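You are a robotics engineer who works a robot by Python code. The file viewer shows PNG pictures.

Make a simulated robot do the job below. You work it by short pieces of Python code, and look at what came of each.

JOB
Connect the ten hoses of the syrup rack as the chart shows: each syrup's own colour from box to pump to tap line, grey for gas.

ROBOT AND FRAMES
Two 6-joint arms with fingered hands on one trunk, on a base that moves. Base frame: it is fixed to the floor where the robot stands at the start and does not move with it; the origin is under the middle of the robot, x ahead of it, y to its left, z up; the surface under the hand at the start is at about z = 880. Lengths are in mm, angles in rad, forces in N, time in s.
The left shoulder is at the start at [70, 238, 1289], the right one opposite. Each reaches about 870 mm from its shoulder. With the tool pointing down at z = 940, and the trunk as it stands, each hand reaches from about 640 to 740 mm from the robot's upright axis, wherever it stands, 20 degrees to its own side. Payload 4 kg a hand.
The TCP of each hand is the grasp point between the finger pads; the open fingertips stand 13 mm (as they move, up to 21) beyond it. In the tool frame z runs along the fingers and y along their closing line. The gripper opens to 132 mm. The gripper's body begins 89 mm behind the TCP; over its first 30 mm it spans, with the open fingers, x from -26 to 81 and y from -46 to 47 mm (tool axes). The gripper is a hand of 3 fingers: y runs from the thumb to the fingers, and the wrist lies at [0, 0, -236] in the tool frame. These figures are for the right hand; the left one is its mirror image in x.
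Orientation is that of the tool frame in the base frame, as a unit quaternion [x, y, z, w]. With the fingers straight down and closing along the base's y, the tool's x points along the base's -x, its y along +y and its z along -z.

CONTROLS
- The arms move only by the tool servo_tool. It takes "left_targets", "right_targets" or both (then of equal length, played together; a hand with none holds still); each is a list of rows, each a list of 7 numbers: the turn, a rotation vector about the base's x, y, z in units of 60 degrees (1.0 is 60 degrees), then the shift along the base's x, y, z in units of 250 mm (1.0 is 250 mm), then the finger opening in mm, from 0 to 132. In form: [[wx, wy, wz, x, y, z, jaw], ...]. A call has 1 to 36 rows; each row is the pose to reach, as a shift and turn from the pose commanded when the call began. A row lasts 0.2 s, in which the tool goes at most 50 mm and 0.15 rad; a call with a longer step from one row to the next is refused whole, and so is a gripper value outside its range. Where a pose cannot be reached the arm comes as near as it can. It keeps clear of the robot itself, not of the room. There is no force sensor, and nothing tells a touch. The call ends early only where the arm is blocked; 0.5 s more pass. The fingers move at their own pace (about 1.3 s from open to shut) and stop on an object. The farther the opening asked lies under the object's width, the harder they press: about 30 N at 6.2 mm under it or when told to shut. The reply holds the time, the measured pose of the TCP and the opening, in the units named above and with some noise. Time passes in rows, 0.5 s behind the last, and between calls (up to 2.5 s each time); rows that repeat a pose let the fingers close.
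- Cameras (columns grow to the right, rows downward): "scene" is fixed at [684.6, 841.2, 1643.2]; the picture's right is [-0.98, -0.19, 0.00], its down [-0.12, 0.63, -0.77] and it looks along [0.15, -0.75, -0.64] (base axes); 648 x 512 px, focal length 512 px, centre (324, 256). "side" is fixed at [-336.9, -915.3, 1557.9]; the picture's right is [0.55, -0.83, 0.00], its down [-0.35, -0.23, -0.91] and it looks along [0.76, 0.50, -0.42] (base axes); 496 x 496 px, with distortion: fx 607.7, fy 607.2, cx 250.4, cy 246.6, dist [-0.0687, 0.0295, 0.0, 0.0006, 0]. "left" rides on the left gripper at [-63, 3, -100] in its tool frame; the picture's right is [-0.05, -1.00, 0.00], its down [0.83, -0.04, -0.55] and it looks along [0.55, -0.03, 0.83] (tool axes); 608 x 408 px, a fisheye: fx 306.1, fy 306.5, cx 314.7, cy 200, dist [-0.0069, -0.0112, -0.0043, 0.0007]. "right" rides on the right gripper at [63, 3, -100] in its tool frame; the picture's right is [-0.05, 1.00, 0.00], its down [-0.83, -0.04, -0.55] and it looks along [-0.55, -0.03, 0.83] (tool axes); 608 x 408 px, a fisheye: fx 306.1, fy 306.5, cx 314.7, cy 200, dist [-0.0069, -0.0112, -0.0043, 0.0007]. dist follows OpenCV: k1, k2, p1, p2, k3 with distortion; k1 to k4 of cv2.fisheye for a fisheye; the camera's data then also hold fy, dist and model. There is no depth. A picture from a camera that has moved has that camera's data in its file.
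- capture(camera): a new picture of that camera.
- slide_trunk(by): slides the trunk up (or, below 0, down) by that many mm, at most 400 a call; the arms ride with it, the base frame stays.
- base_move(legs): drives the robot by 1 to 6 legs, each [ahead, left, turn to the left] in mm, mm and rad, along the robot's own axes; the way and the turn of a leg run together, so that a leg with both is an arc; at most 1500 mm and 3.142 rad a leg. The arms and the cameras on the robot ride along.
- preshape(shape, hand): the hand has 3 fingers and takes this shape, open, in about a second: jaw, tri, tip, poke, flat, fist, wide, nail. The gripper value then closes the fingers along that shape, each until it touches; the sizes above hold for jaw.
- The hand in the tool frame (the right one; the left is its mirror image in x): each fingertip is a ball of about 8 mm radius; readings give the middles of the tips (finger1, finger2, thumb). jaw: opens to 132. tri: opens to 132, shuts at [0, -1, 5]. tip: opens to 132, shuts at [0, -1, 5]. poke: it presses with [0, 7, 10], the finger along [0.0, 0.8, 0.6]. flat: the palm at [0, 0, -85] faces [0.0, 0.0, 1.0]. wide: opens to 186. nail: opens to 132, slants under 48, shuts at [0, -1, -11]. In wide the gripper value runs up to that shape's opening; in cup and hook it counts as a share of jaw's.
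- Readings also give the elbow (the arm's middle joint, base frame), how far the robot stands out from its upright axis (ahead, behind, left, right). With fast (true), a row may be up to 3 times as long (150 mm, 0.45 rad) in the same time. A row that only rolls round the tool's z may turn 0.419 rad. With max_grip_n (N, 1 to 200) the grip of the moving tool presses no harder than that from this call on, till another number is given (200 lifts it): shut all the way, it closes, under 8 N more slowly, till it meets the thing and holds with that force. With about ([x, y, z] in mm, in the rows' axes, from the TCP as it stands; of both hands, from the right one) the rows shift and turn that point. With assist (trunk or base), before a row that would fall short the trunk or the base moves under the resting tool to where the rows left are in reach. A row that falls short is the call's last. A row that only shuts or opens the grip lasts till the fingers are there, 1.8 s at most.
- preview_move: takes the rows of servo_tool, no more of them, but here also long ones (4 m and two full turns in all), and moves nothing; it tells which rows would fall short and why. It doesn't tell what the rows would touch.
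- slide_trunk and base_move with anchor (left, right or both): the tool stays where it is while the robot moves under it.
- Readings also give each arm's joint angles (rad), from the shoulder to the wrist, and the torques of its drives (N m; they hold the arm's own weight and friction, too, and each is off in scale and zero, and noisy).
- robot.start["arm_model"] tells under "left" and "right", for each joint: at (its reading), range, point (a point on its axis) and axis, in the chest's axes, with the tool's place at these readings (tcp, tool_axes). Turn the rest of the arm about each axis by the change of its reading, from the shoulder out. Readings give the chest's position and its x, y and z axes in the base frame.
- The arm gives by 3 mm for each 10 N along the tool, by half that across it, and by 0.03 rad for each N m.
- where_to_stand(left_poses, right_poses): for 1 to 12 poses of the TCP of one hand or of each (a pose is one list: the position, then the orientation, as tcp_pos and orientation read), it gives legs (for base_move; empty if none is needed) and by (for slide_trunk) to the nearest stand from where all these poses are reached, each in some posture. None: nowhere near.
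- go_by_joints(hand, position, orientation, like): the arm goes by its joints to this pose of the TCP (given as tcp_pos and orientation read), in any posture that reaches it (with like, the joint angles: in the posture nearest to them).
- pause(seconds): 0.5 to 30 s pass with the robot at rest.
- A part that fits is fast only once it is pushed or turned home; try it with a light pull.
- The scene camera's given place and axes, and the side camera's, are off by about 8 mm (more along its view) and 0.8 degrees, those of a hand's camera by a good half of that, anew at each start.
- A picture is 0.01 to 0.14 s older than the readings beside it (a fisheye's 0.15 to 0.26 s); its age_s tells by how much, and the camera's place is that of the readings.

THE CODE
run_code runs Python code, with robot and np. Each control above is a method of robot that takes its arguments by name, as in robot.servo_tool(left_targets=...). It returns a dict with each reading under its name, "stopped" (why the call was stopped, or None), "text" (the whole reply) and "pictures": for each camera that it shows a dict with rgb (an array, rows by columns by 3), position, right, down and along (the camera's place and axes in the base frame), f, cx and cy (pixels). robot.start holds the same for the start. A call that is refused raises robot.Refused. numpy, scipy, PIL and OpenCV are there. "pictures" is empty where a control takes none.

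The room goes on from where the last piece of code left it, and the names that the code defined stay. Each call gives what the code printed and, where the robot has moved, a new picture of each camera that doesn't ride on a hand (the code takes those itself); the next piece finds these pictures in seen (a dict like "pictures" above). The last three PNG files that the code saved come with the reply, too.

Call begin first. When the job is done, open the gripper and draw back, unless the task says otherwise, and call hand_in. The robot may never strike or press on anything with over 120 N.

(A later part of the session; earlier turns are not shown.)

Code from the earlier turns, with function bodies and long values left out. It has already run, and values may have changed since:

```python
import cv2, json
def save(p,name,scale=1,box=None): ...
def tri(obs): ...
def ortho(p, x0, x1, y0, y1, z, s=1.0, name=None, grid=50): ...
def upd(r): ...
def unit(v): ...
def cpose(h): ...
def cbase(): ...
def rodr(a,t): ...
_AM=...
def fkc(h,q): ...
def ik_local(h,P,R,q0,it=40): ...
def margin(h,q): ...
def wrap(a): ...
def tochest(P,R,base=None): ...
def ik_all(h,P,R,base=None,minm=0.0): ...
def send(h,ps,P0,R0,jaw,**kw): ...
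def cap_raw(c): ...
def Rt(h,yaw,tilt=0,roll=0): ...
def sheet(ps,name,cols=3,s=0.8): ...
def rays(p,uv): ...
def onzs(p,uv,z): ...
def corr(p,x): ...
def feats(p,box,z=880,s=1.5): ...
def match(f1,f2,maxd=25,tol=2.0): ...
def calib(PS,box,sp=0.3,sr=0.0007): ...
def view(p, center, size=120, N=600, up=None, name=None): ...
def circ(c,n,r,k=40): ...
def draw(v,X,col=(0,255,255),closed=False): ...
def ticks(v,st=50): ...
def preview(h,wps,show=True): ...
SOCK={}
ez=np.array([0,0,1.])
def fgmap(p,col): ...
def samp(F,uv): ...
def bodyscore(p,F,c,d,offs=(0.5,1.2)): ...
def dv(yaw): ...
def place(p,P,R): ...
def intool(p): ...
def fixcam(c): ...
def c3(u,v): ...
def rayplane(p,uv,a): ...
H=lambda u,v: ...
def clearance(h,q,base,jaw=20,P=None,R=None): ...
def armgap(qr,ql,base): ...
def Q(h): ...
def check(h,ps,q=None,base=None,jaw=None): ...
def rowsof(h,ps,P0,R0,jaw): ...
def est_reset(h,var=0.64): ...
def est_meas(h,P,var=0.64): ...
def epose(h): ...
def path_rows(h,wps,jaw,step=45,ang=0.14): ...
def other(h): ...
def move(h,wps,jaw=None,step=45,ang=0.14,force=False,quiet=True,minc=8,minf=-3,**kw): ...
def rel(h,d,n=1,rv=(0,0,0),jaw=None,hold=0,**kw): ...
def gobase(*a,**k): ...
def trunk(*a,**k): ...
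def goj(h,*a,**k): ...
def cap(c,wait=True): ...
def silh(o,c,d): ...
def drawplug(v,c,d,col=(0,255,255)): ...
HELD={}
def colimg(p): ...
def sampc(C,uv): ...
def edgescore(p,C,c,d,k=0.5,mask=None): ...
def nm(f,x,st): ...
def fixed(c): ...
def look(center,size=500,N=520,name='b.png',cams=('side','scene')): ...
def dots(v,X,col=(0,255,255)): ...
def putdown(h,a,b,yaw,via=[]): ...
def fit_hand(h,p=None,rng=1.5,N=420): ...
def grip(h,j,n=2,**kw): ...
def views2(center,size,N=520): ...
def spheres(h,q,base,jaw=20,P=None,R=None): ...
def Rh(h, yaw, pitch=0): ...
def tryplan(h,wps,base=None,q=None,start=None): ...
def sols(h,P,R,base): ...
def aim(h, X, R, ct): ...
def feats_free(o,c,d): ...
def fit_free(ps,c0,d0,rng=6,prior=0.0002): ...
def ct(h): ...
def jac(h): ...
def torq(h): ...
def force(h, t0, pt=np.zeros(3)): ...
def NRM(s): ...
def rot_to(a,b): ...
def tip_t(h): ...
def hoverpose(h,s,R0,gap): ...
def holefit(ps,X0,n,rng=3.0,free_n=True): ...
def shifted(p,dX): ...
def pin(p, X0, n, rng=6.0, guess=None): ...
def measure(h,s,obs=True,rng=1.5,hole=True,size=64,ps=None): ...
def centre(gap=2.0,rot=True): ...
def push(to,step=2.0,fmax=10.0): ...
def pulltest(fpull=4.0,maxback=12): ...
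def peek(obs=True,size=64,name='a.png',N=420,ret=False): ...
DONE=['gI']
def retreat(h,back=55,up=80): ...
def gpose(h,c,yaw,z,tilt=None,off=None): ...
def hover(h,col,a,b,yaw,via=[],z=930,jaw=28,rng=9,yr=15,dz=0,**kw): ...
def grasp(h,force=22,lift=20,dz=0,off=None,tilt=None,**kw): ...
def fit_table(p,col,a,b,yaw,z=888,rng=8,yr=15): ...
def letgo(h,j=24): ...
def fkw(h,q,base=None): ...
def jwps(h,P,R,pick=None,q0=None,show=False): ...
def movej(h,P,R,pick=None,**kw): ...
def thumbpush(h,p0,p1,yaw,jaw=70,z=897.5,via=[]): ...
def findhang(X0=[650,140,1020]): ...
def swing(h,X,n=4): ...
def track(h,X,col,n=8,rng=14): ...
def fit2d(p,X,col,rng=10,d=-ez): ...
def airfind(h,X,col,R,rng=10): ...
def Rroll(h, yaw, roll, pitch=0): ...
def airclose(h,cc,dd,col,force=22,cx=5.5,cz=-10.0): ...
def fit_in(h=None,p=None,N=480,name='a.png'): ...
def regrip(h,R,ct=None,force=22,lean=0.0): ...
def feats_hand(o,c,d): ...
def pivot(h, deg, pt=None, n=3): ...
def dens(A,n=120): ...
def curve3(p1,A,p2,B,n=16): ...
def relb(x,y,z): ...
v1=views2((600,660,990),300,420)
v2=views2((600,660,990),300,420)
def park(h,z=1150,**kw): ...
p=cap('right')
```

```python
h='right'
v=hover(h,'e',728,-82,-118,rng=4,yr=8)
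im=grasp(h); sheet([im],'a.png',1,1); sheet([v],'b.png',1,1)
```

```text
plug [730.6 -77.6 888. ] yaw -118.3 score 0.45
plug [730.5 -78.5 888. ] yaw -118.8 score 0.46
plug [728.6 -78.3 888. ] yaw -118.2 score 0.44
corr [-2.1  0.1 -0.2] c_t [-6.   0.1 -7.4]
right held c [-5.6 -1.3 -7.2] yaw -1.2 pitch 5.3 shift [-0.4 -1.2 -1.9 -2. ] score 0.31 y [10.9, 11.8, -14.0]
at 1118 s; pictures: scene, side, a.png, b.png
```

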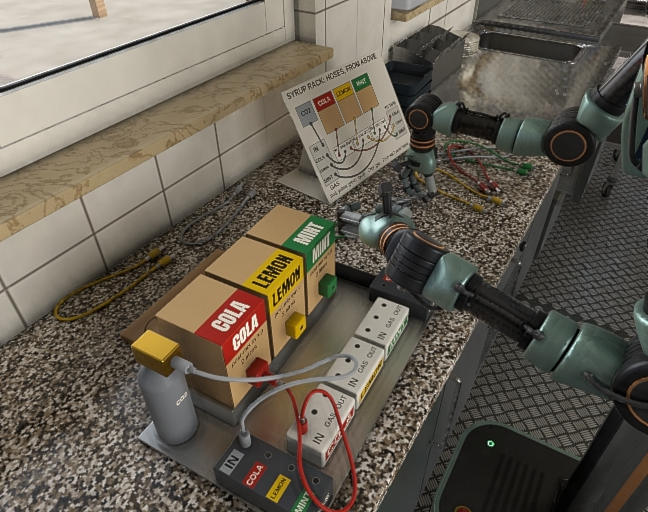

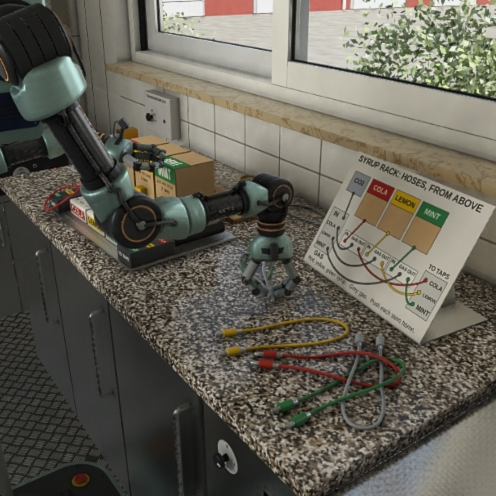

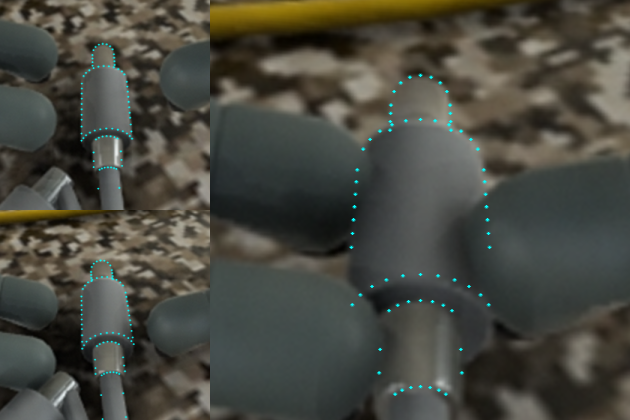

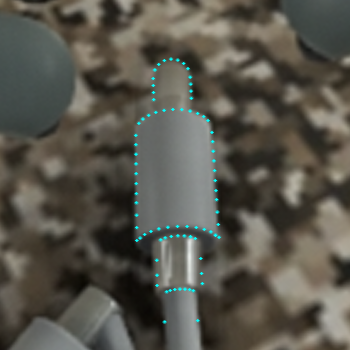

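```python
move(h,[((718,-70,960),Rt(h,-100,5))],step=20,ang=0.1)
trunk(1491,anchor='right'); gobase(115,150,0,anchor='right')
W=[((715,-45,1005),Rt(h,-45,15)),((720,-15,1080),Rt(h,0,40)),((730,15,1200),Rt(h,25,70))]
tryplan(h,W); move(h,W,step=25,ang=0.1); v1=views2((730,60,1050),500,420)
W=[((720,50,1330),Rt(h,40,90)),((690,90,1480),Rt(h,55,92))]
tryplan(h,W); move(h,W,step=20,ang=0.1); v2=views2((700,80,1200),750,420)
sheet(v1+v2,'a.png',2,1); sheet([fit_hand(h)],'b.png',1,1)
```

```text
trunk 1488
base [121.  149.5] 0.003 1489
right margin 0.13 jump 0.17 [0.03, -0.03, 0.0, 1.99, 0.51, -0.91, -2.09] [(157.8, 'counter', 'cam'), (87.0, 'counter', 'finger')]
Traceback (most recent call last):
  File "code148", line 4, in <module>
    tryplan(h,W); move(h,W,step=25,ang=0.1); v1=views2((730,60,1050),500,420)
                  ~~~~^^^^^^^^^^^^^^^^^^^^^
  File "code28", line 34, in move
    if 'every row is in reach' not in r: raise Exception(r['text'][:420])
                                         ^^^^^^^^^^^^^^^^^^^^^^^^^^^^^^^^
Exception: right hand would fall short: row 11, 12, 13, 14, 15, 16, 17, 18, 19, 20, 21, 22, 23, 24, 25 (row 11: the arm would meet the robot's body; short by 5.0 mm and 0.052 rad; another posture of the arm reaches the last pose; with assist the robot looks for a place from which the rows are in reach)
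right fingertips at the last pose, as now bent (base frame): [[673.0, -229.0, 1177.0], [683.0, -228.0, 1199.0], [677.0, -254.0,
at 1125 s; pictures: scene, side
```

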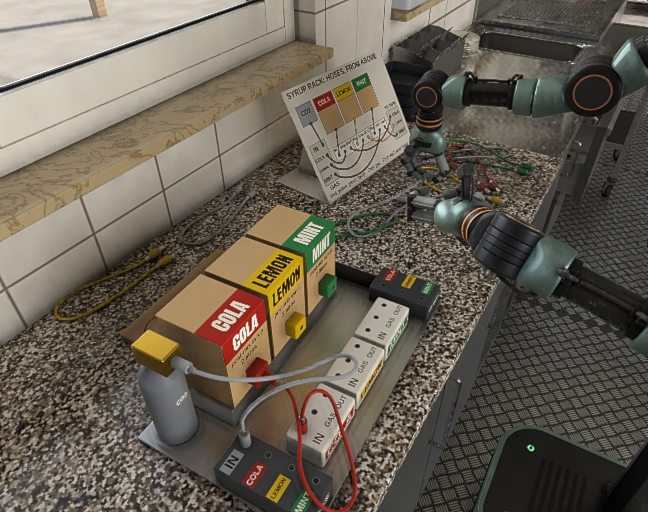

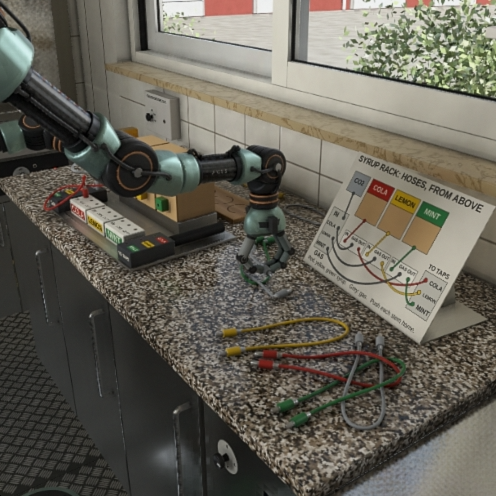

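```python
gobase(115,200,0,anchor='right')
W=[((715,-80,1005),Rt(h,-45,15)),((720,-55,1080),Rt(h,5,40)),((730,15,1200),Rt(h,32,70))]
move(h,W,step=25,ang=0.1); v1=views2((730,60,1050),500,420)
W=[((720,55,1330),Rt(h,48,90)),((680,110,1480),Rt(h,60,92))]
move(h,W,step=20,ang=0.1); v2=views2((700,80,1200),750,420)
sheet(v1+v2,'a.png',2,1); sheet([fit_hand(h)],'b.png',1,1)
```

```text
base [111.4 198.8] -0.01 1489
right held c [-5.1 -1.7 -6.9] yaw -2.0 pitch 8.5 shift [-0.4 -0.3 -0.9 -3.2] score 0.34 y [9.8, 10.8, -15.1]
at 1141 s; pictures: scene, side, a.png, b.png
```

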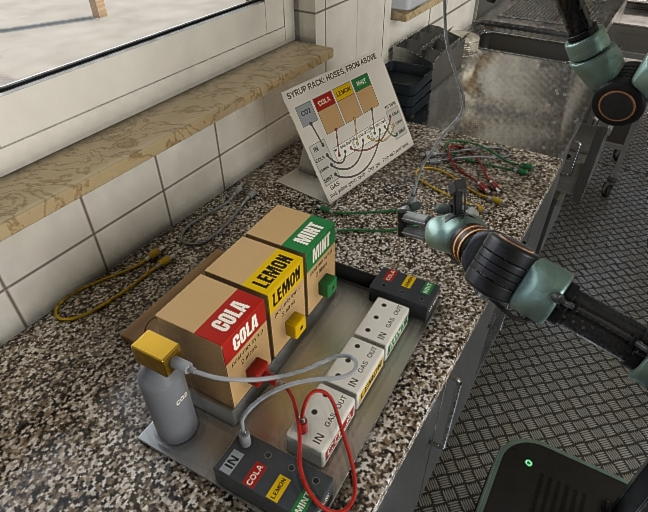

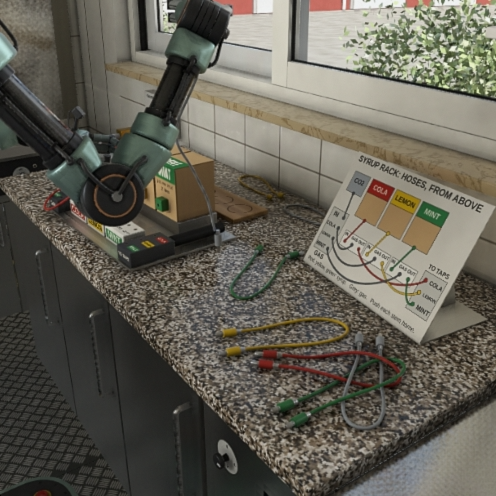

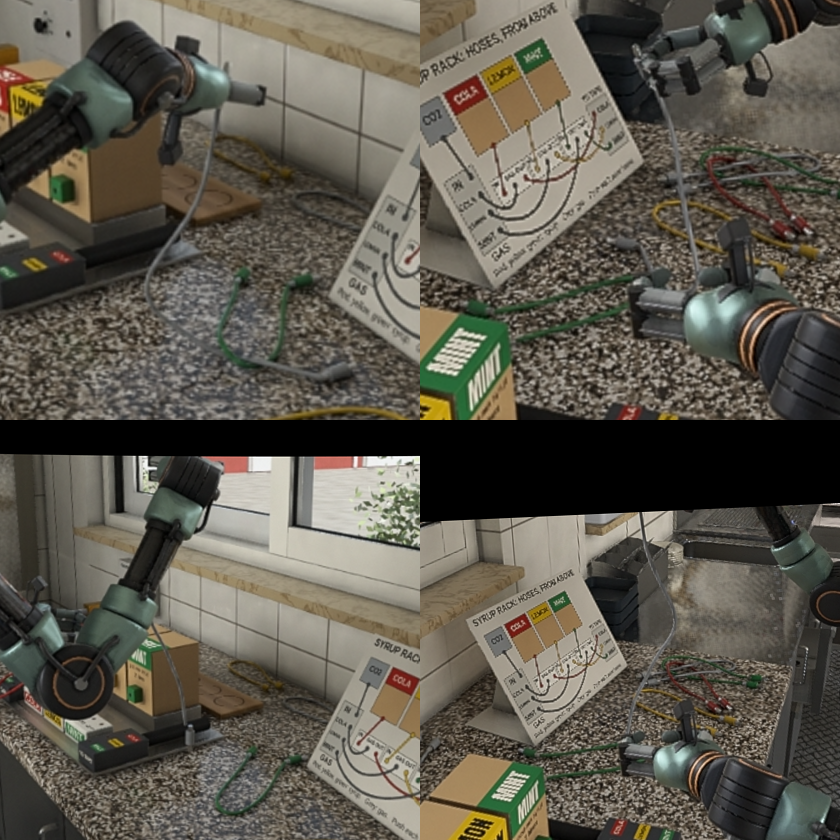

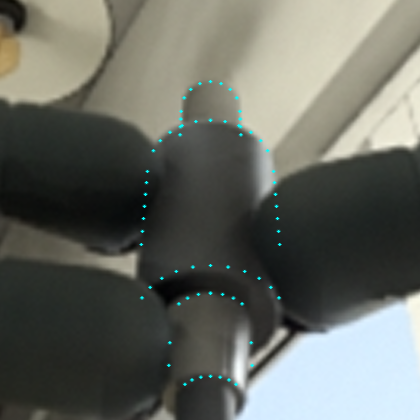

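```python
move(h,[((650,140,1490),Rt(h,70,92))],step=10,ang=0.05)
gobase(110,150,0,anchor='right')
move('left',[((560,260,1040),Rh('left',-55,5))],jaw=30)
upd(robot.pause(seconds=22))
FV=findhang()
```

```text
base [109.6 148.5] 0.01 1488
at 1172 s; pictures: scene, side, a.png
```

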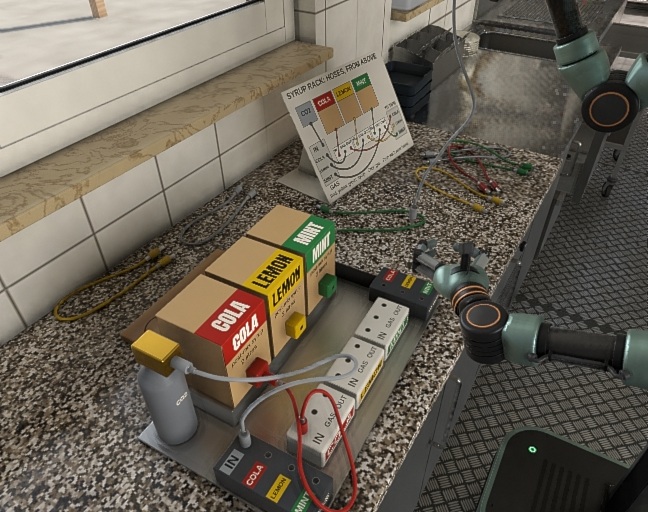

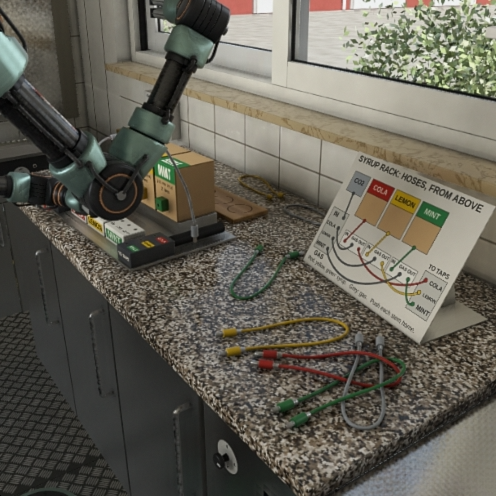

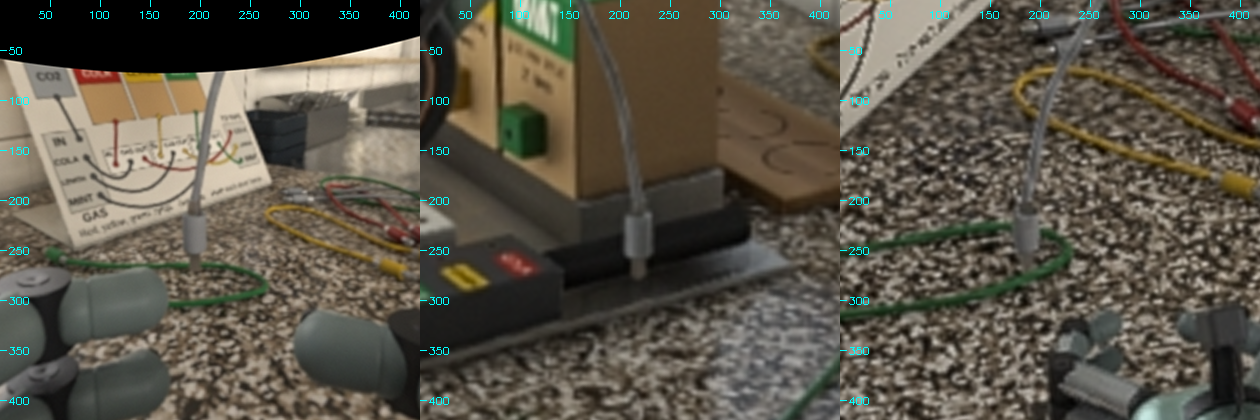

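```python
X,e=tri([(FV[0],(195,234)),(FV[1],(219,235)),(FV[2],(186,234))]); print(X,e)
cc,dd=airfind('left',X,'e',Rh('left',-55,5))
```

```text
[ 661.2  143.6 1001.2] [array([-2.4,  1.8]), array([ 3.5, -2.6]), array([5.2, 0.9])]
X [669.  131.8 997. ] [[-0.4, 0.3], [-0.8, 1.0], [0.2, 1.9], [0.3, -2.4], [1.3, -1.2]] in tool [ 6.3  0.8 -6.6]
at 1184 s; pictures: scene, side, a.png
```

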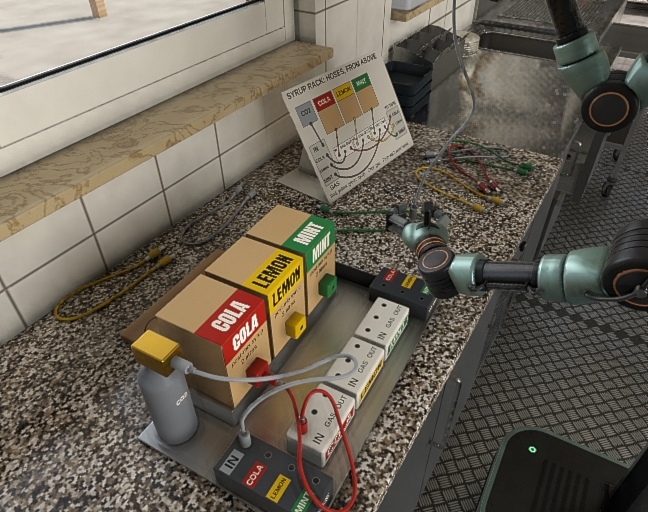

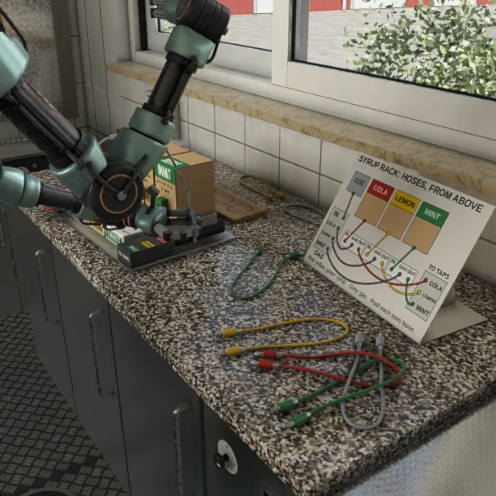

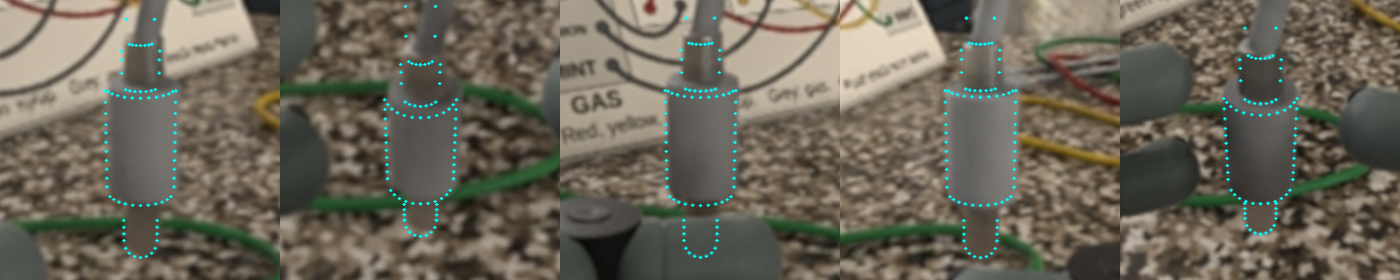

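```python
airclose('left',cc,dd,'e',cx=7.0,cz=-10.0)
```

```text
left held c [  7.2  -1.2 -10.4] yaw -6.3 pitch 2.4 shift [ 0.2 -0.7  6.4  2.9] score 0.28 y [13.1, 12.9, -15.1]
left held c [  7.6  -1.1 -10.3] yaw -6.2 pitch 2.8 shift [ 0.4 -0.1 -0.1 -0.4] score 0.27 y [11.1, 12.2, -12.5]
at 1190 s; pictures: scene, side, b.png
```

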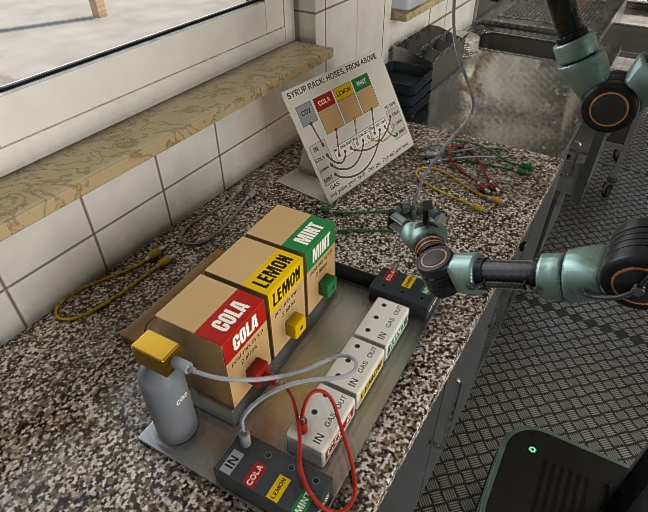

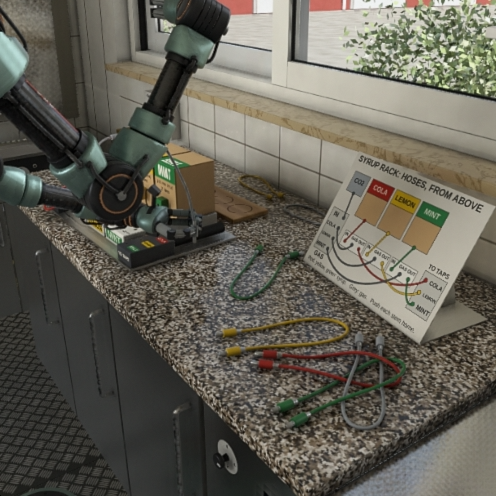

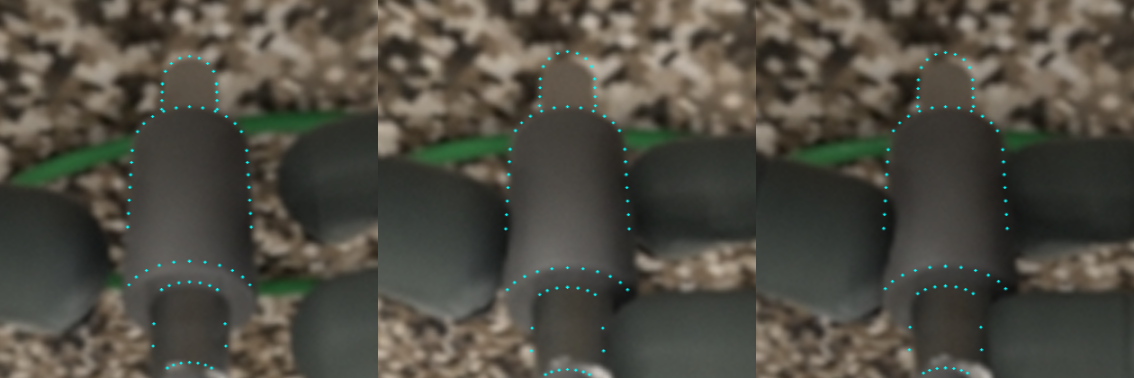

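```python
def bringdown():
    move('left',[((580,230,1100),Rh('left',-50,5))],step=20,ang=0.1)
    move('right',[((640,60,1400),Rroll('right',55,150)),((630,0,1280),Rroll('right',40,90,10)),((610,10,1170),Rroll('right',38,40,10)),((590,30,1120),Rh('right',35,5))],step=25,ang=0.1)
    sheet(views2((620,130,1200),560,520),'a.png',2,1); sheet([fit_hand('left'),fit_hand('right')],'b.png',2,1)
bringdown()
```

```text
left held c [  8.2  -0.2 -10. ] yaw -8.4 pitch 4.6 shift [ 0.5 -1.3  2.2 -1.8] score 0.29 y [11.1, 12.2, -12.5]
right held c [-5.1 -0.9 -6.9] yaw -2.5 pitch 9.6 shift [-0.   0.8 -0.5 -1. ] score 0.28 y [9.6, 11.2, -14.1]
at 1203 s; pictures: scene, side, a.png, b.png
```

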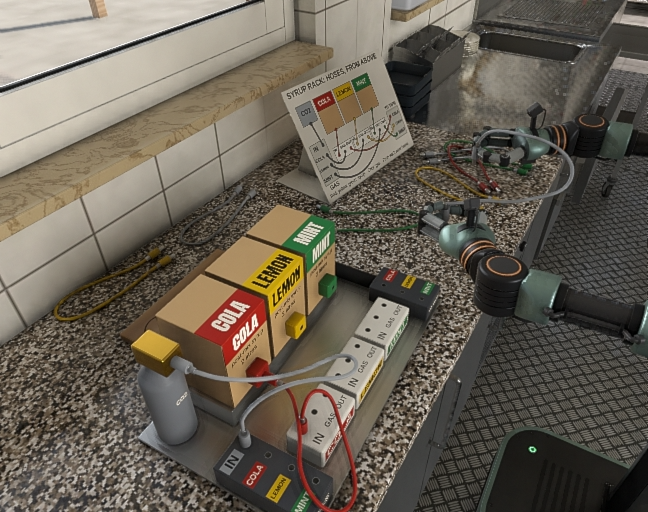

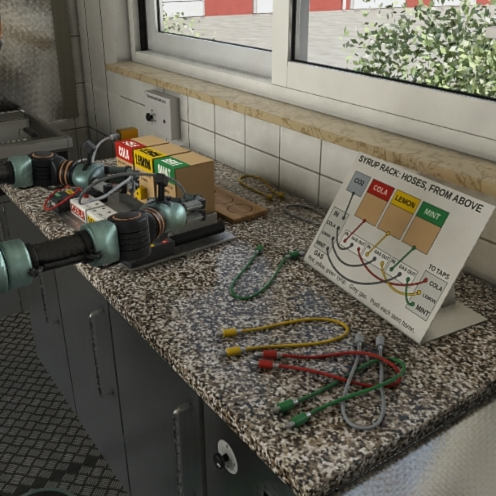

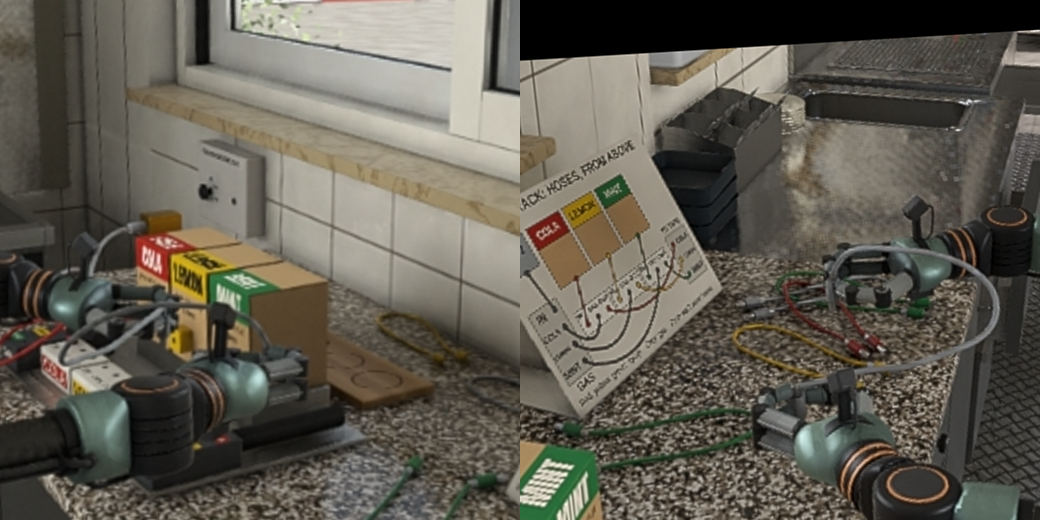

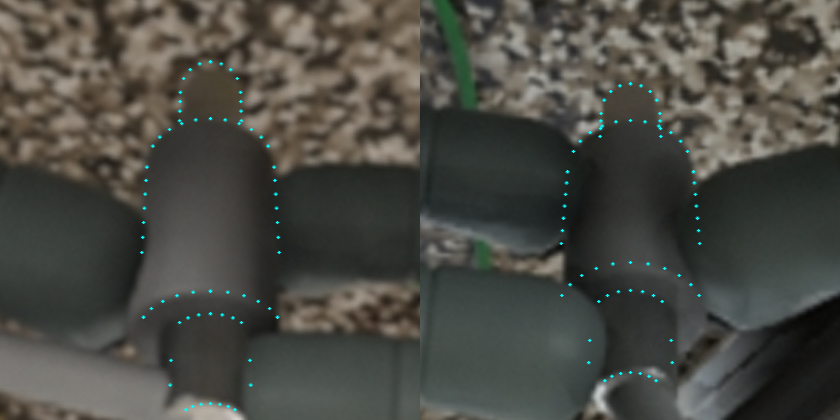

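```python
move('left',[((560,220,1140),Rh('left',-50,5))],step=25); move('right',[((560,0,1130),Rh('right',40,5))],step=25)
gobase(90,700,0)
print(cpose('right')[0],cpose('left')[0])
PH,RH=hoverpose('left','gC',Rh('left',-55,5),12); print(PH,RH[:,2]*100); sols('left',PH,RH,cbase())
sheet(views2((580,680,1040),520,560),'a.png',2,1); sheet([cap('left'),cap('right')],'b.png',2,1)
```

```text
base [ 89.  695.4] 0.004 1489
[ 540.2  542.1 1130. ] [ 540.   764.1 1141.8]
[645.4 706.3 977.8] [ 58.2 -80.9  -7.9]
left [0.2, -0.07, 0.0, 0.84, 1.8, -0.96, -0.75] 0.34 [(42.6, 'gas', 'hand'), (21.2, 'gas', 'finger')]
left [0.2, -0.07, 0.0, 0.84, -1.35, 0.96, 2.4] 0.34 [(42.6, 'gas', 'hand'), (21.2, 'gas', 'finger')]
at 1210 s; pictures: scene, side, a.png, b.png
```

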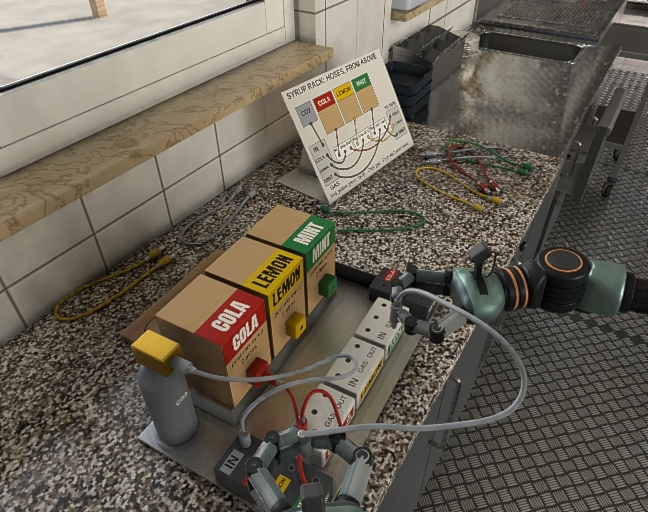

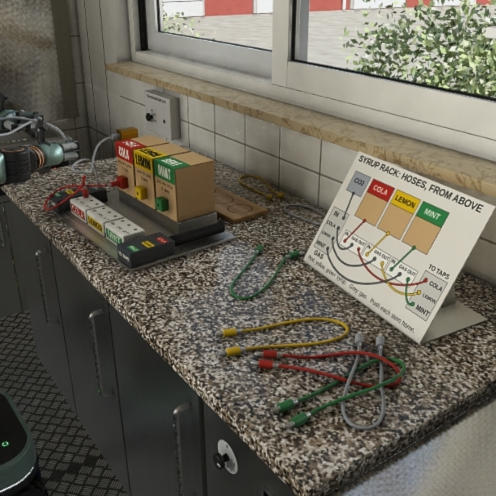

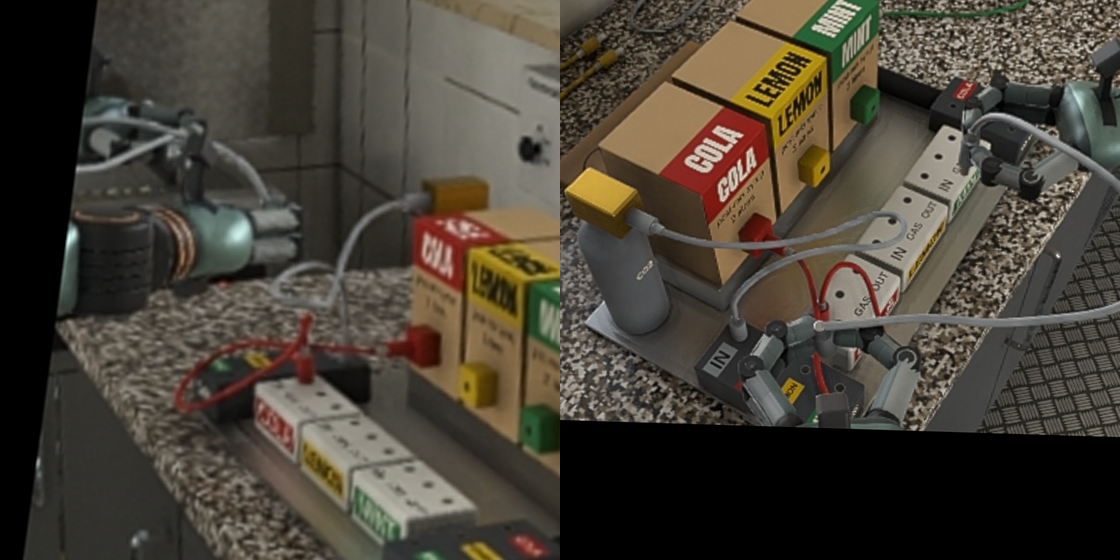

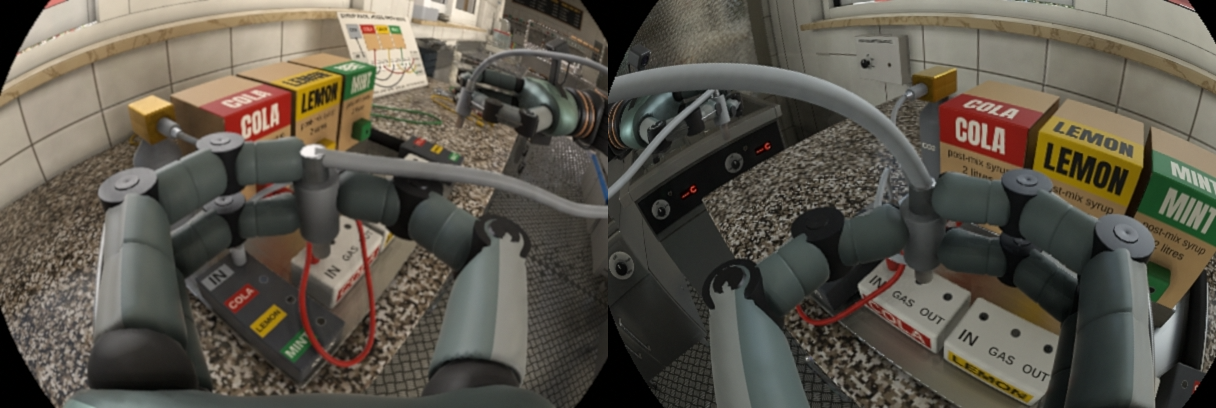

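```python
move('right',[((520,590,1090),Rh('right',45,20))],step=25)
move('left',[((570,820,1080),Rh('left',-55,5)),((600,810,990),RH)],step=20)
move('left',[((630,740,980),RH),(PH,RH)],step=10)
v=fit_hand('left'); measure('left','gC',obs=False)
pr=cap('right'); sheet([v,view(pr,SOCK['gC']+[0,0,20],110,420,up=ez),view(fixed('scene'),SOCK['gC']+[0,0,40],300,420,up=ez)],'b.png',3,1)
```

```text
left held c [ 8.5 -0.4 -9.9] yaw -7.7 pitch 4.7 shift [ 0.4  0.3 -0.8 -0.2] score 0.3 y [11.1, 12.2, -12.5]
pins [([0.1, 0.5, -0.3], np.float64(0.74))]
tip-hole [ 0.7 -0.1 10.7] axis err deg [0.9 0.4 0. ] c_t [ 8.5 -0.4 -9.9] d_t [ 98.8 -13.3   8.3]
at 1220 s; pictures: scene, side, a.png, b.png
```

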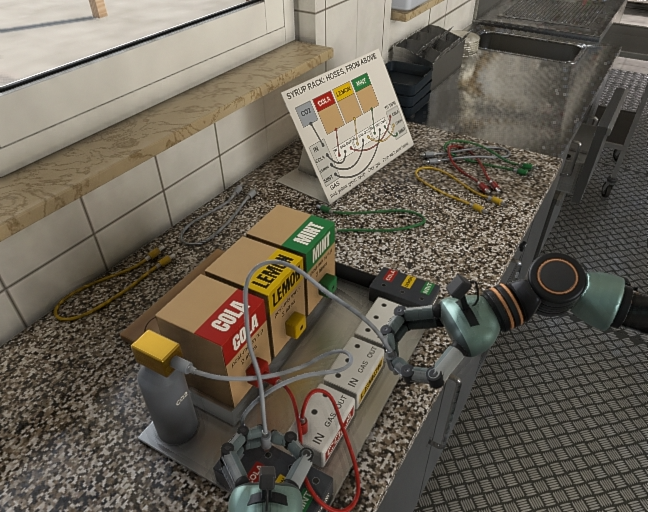

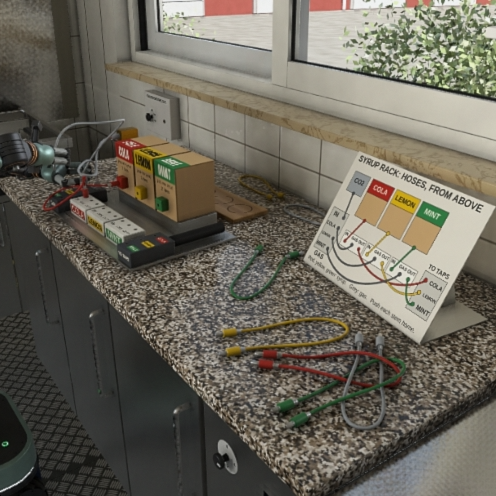

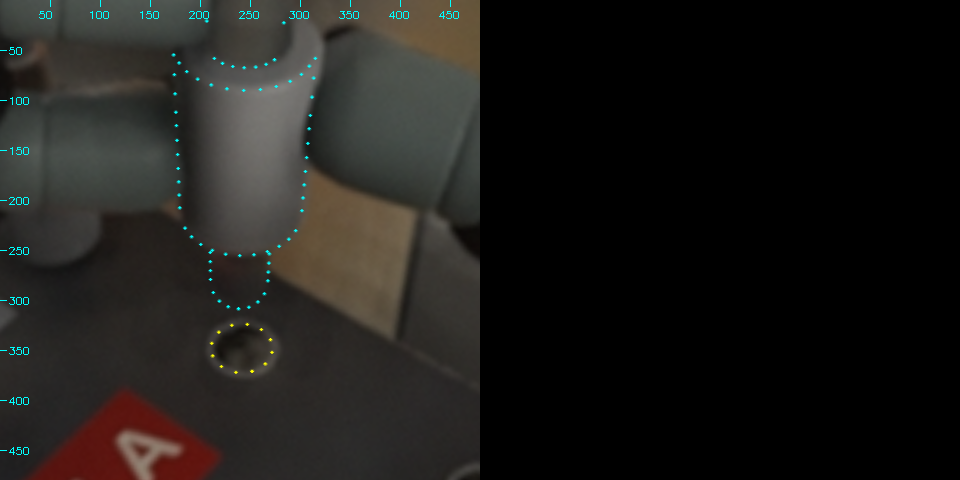

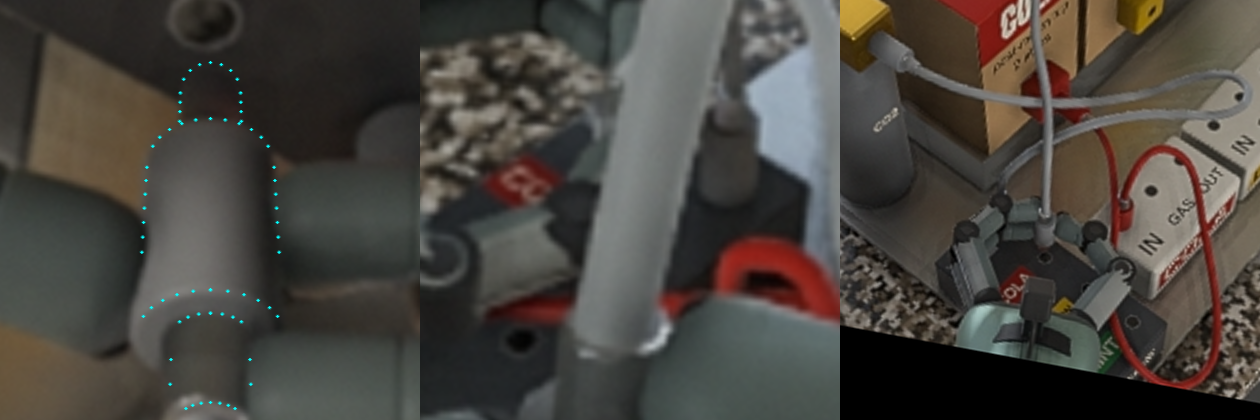

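```python
h='left'
c,d,col=HELD[h]; HELD[h]=(np.array([8.3,-0.8,-10.0]),unit(np.array([1,-0.11,0.07])),col)
measure('left','gC',obs=False)
centre(3)
push(12,1.5,8)
fit_in();
```

```text
pins [([0.1, 0.6, -0.3], np.float64(0.73))]
tip-hole [ 0.7  0.5 10.8] axis err deg [1.6 1.8 0.1] c_t [  8.3  -0.8 -10. ] d_t [ 99.2 -10.9   6.9]
-1.5/-0.1 F-0.5 lat[0, 1, 0] | 0.0/1.6 F-0.1 lat[0, 0, 0] | 1.5/2.8 F0.5 lat[0, 0, 0] | 3.0/4.9 F0.5 lat[0, 0, 0] | 4.5/6.9 F1.3 lat[-1, 0, 0] | 6.0/6.7 F0.9 lat[0, 1, 0] | 7.5/9.1 F3.4 lat[0, 0, 0] | 9.0/8.9 F4.8 lat[1, -2, 0] | 10.5/12.3 F4.4 lat[1, 0, 0] | 12.0/11.9 F4.1 lat[0, 0, 0]
depth 10.9 lean away 1.0 left 1.8 off -0.1 -0.4 score 0.33 c_t [  8.   -0.7 -10.7] d_t [ 98.9 -13.8   5.3]
at 1228 s; pictures: scene, side, a.png
```

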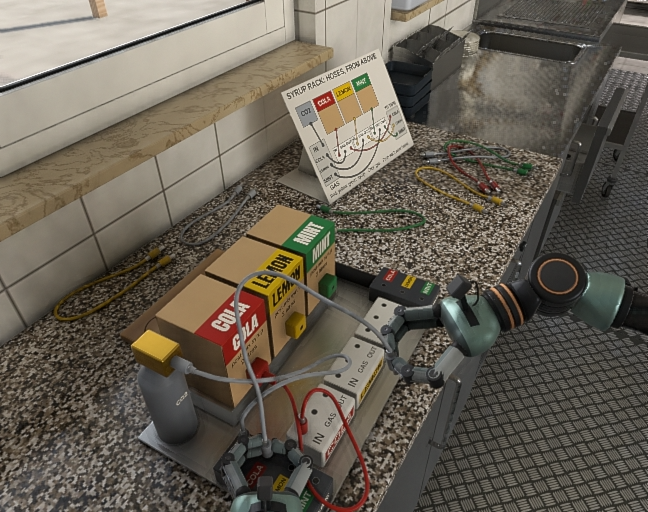

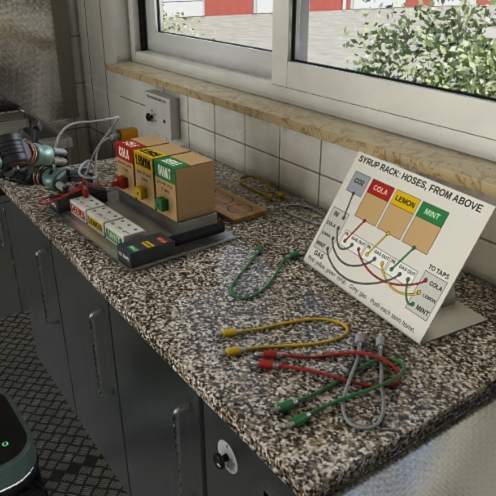

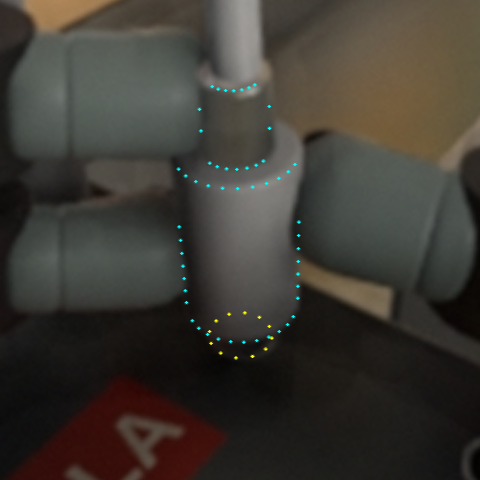

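```python
push(28,1.5,19)
v1=fit_in(name=None)
pulltest(4,18)
v2=fit_in(name=None); sheet([v1,v2],'a.png',2,1)
```

```text
13.5/12.4 F4.7 lat[1, -1, 0] | 15.0/12.0 F6.6 lat[1, 0, 0] | 16.5/13.3 F8.8 lat[1, 0, 0] | 18.0/14.8 F9.8 lat[1, 0, 0] | 19.5/16.8 F12.3 lat[1, -1, 0] | 21.0/16.3 F15.0 lat[2, 0, 0] | 22.5/19.5 F15.2 lat[4, -1, 0] | 24.0/19.4 F17.8 lat[5, -1, 0] | 25.5/19.9 F24.4 lat[8, -3, 0]
depth 16.9 lean away -0.4 left 1.8 off -0.2 -0.2 score 0.34 c_t [  5.5  -0.8 -13.1] d_t [ 98.8 -13.1   7.8]
pull 23.5/20.5 F19.2 | 21.5/20.3 F12.5 | 19.5/20.7 F5.5 | 17.5/20.6 F3.8 | 16.5/19.4 F-0.5 | 15.5/19.2 F-4.5
depth 15.7 lean away -7.5 left 0.4 off -0.1 -0.5 score 0.31 c_t [  5.3  -0.5 -12.6] d_t [ 97.3 -10.7  20.3]
at 1237 s; pictures: scene, side, a.png
```

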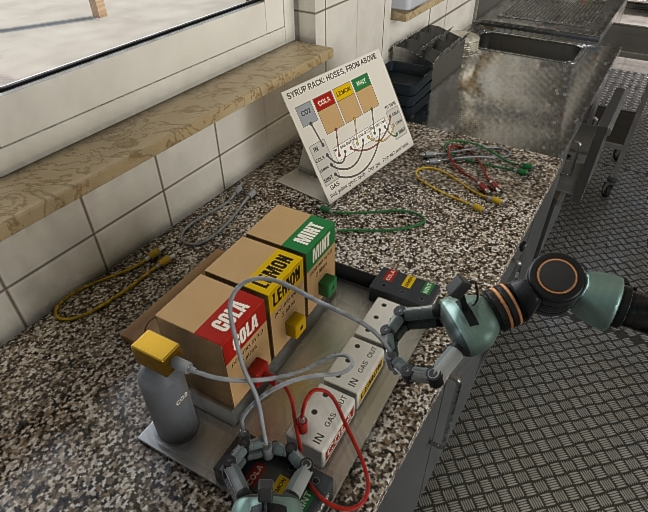

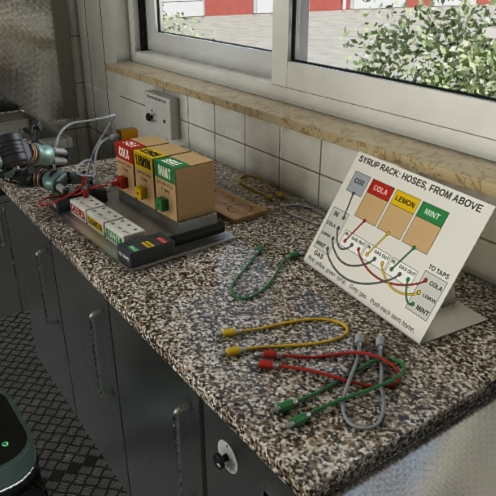

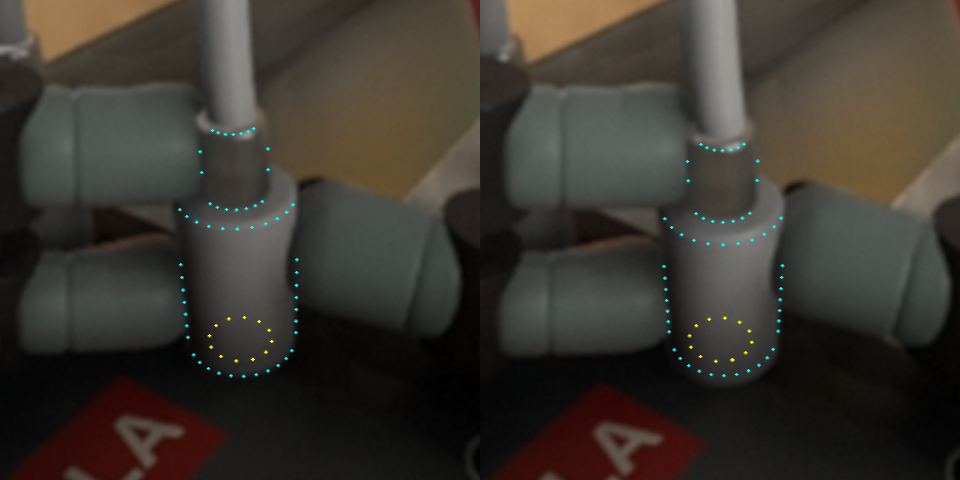

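```python
letgo('left'); v0=fit_in(name=None); DONE.append('gC'); HELD.pop('left')
retreat('left',back=70,up=50)
h='right'
move(h,[((540,520,1060),Rh(h,35,10))],step=20)
v=fit_hand(h); PH,RH=hoverpose(h,'cG',Rh(h,33,5),12); print(PH,RH[:,2]*100)
move(h,[((610,490,995),RH),((628,540,982),RH)],step=15)
move(h,[(PH,RH)],step=8)
v=fit_hand(h); measure(h,'cG',obs=False)
pl=cap('left'); sheet([v0,cv2.resize(v['rgb'],(480,480)),view(pl,SOCK['cG']+[0,0,20],140,480,up=ez),view(fixed('scene'),SOCK['cG']+[0,0,60],360,480,up=ez)],'b.png',2,1)
```

```text
depth 12.1 lean away -12.8 left 0.5 off 0.0 0.5 score 0.30 c_t [  3.4  -0.  -15.1] d_t [ 95.1 -10.6  29. ]
right held c [-4.6 -1.1 -7.1] yaw -2.5 pitch 7.4 shift [-0.6 -0.2 -0.   2.2] score 0.28 y [8.7, 11.2, -14.1]
[625.8 626.7 979.1] [ 83.4  53.6 -12.8]
right held c [-4.3 -1.2 -7.2] yaw -1.7 pitch 6.2 shift [-0.3 -0.2  0.8  1.2] score 0.26 y [8.7, 11.2, -14.1]
pins [([-0.0, -0.7, -0.2], np.float64(1.03))]
tip-hole [-1.1 -1.2 11.6] axis err deg [-0.7 -1.3  0. ] c_t [-4.3 -1.2 -7.2] d_t [-99.4  -3.   10.8]
at 1252 s; pictures: scene, side, a.png, b.png
```

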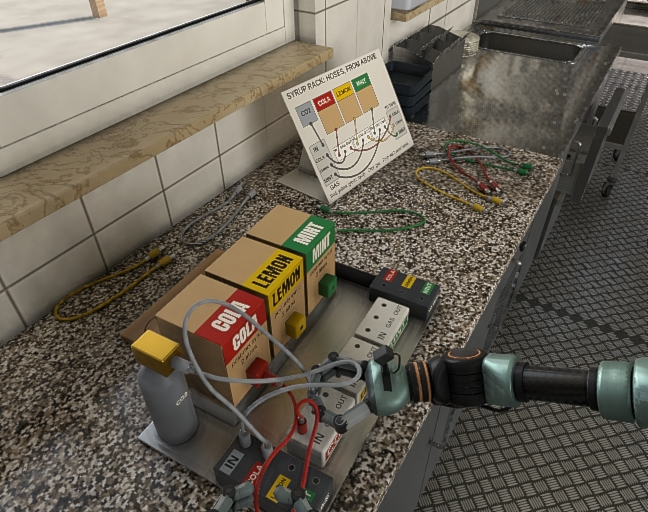

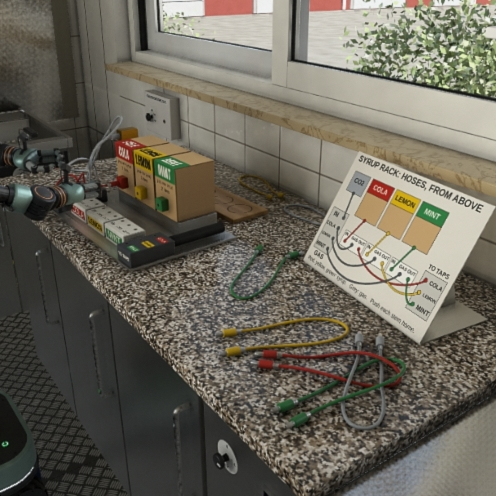

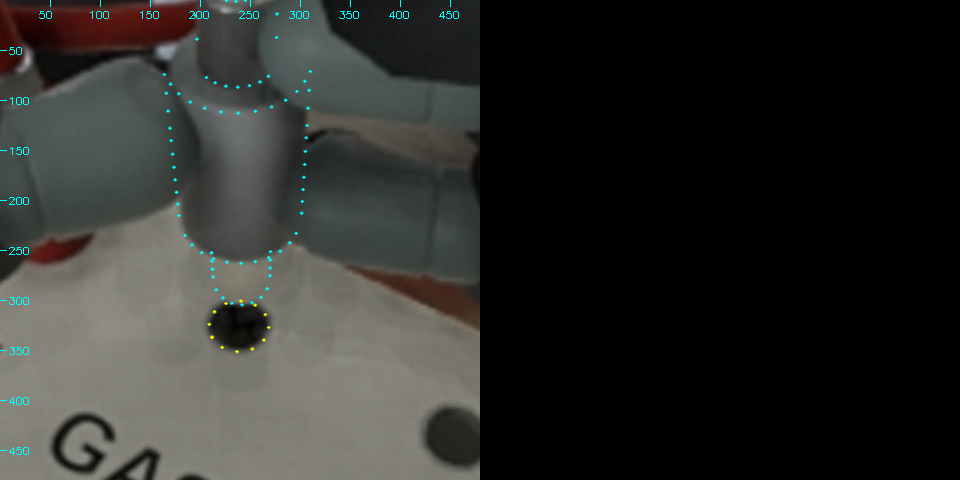

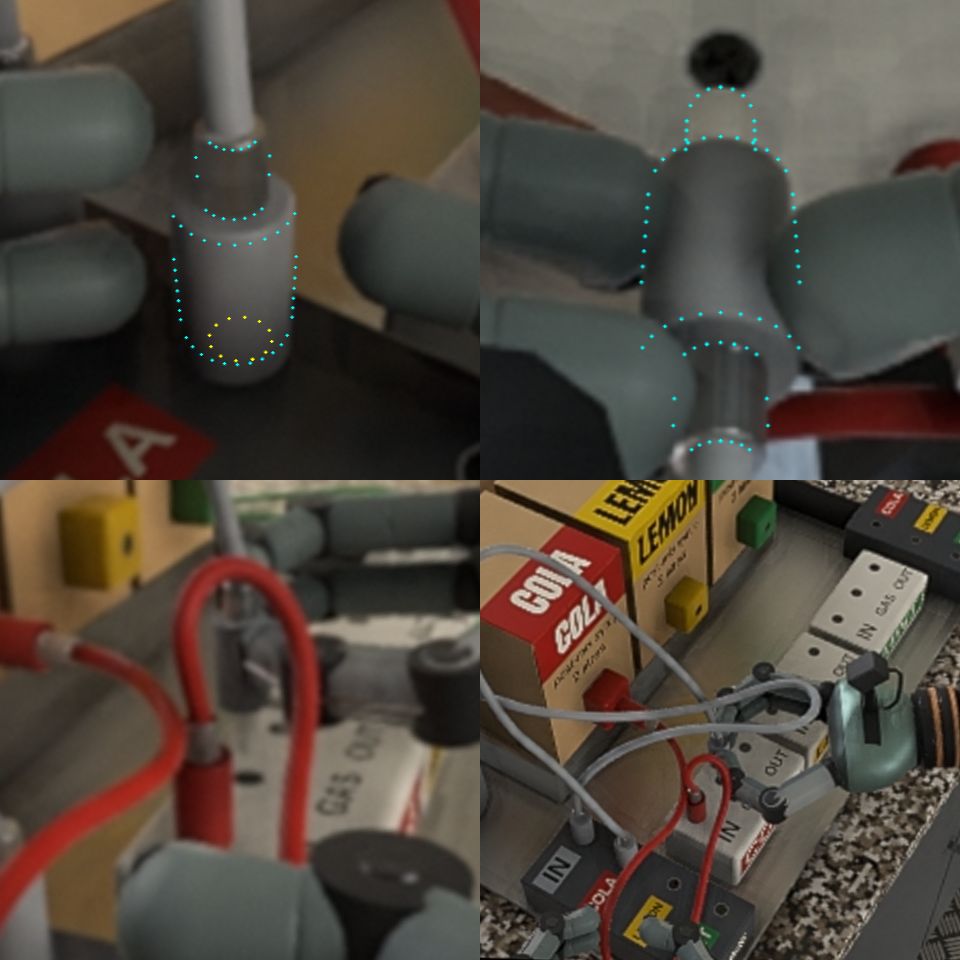

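```python
measure(h,'cG',obs=True,rng=1.5)
```

```text
pins [([-0.0, -0.7, -0.3], np.float64(1.03)), ([2.4, 1.4, -0.8], np.float64(0.71))]
free plug [620.5 624.  971.6] [-0.023, -0.026, -0.999] 0.29
tip-hole [0.9 0.  8.2] axis err deg [-1.3 -1.5  0. ] c_t [-7.4 -1.2 -4.1] d_t [-99.5  -3.3   9.7]
at 1253 s; pictures: scene, side, a.png
```

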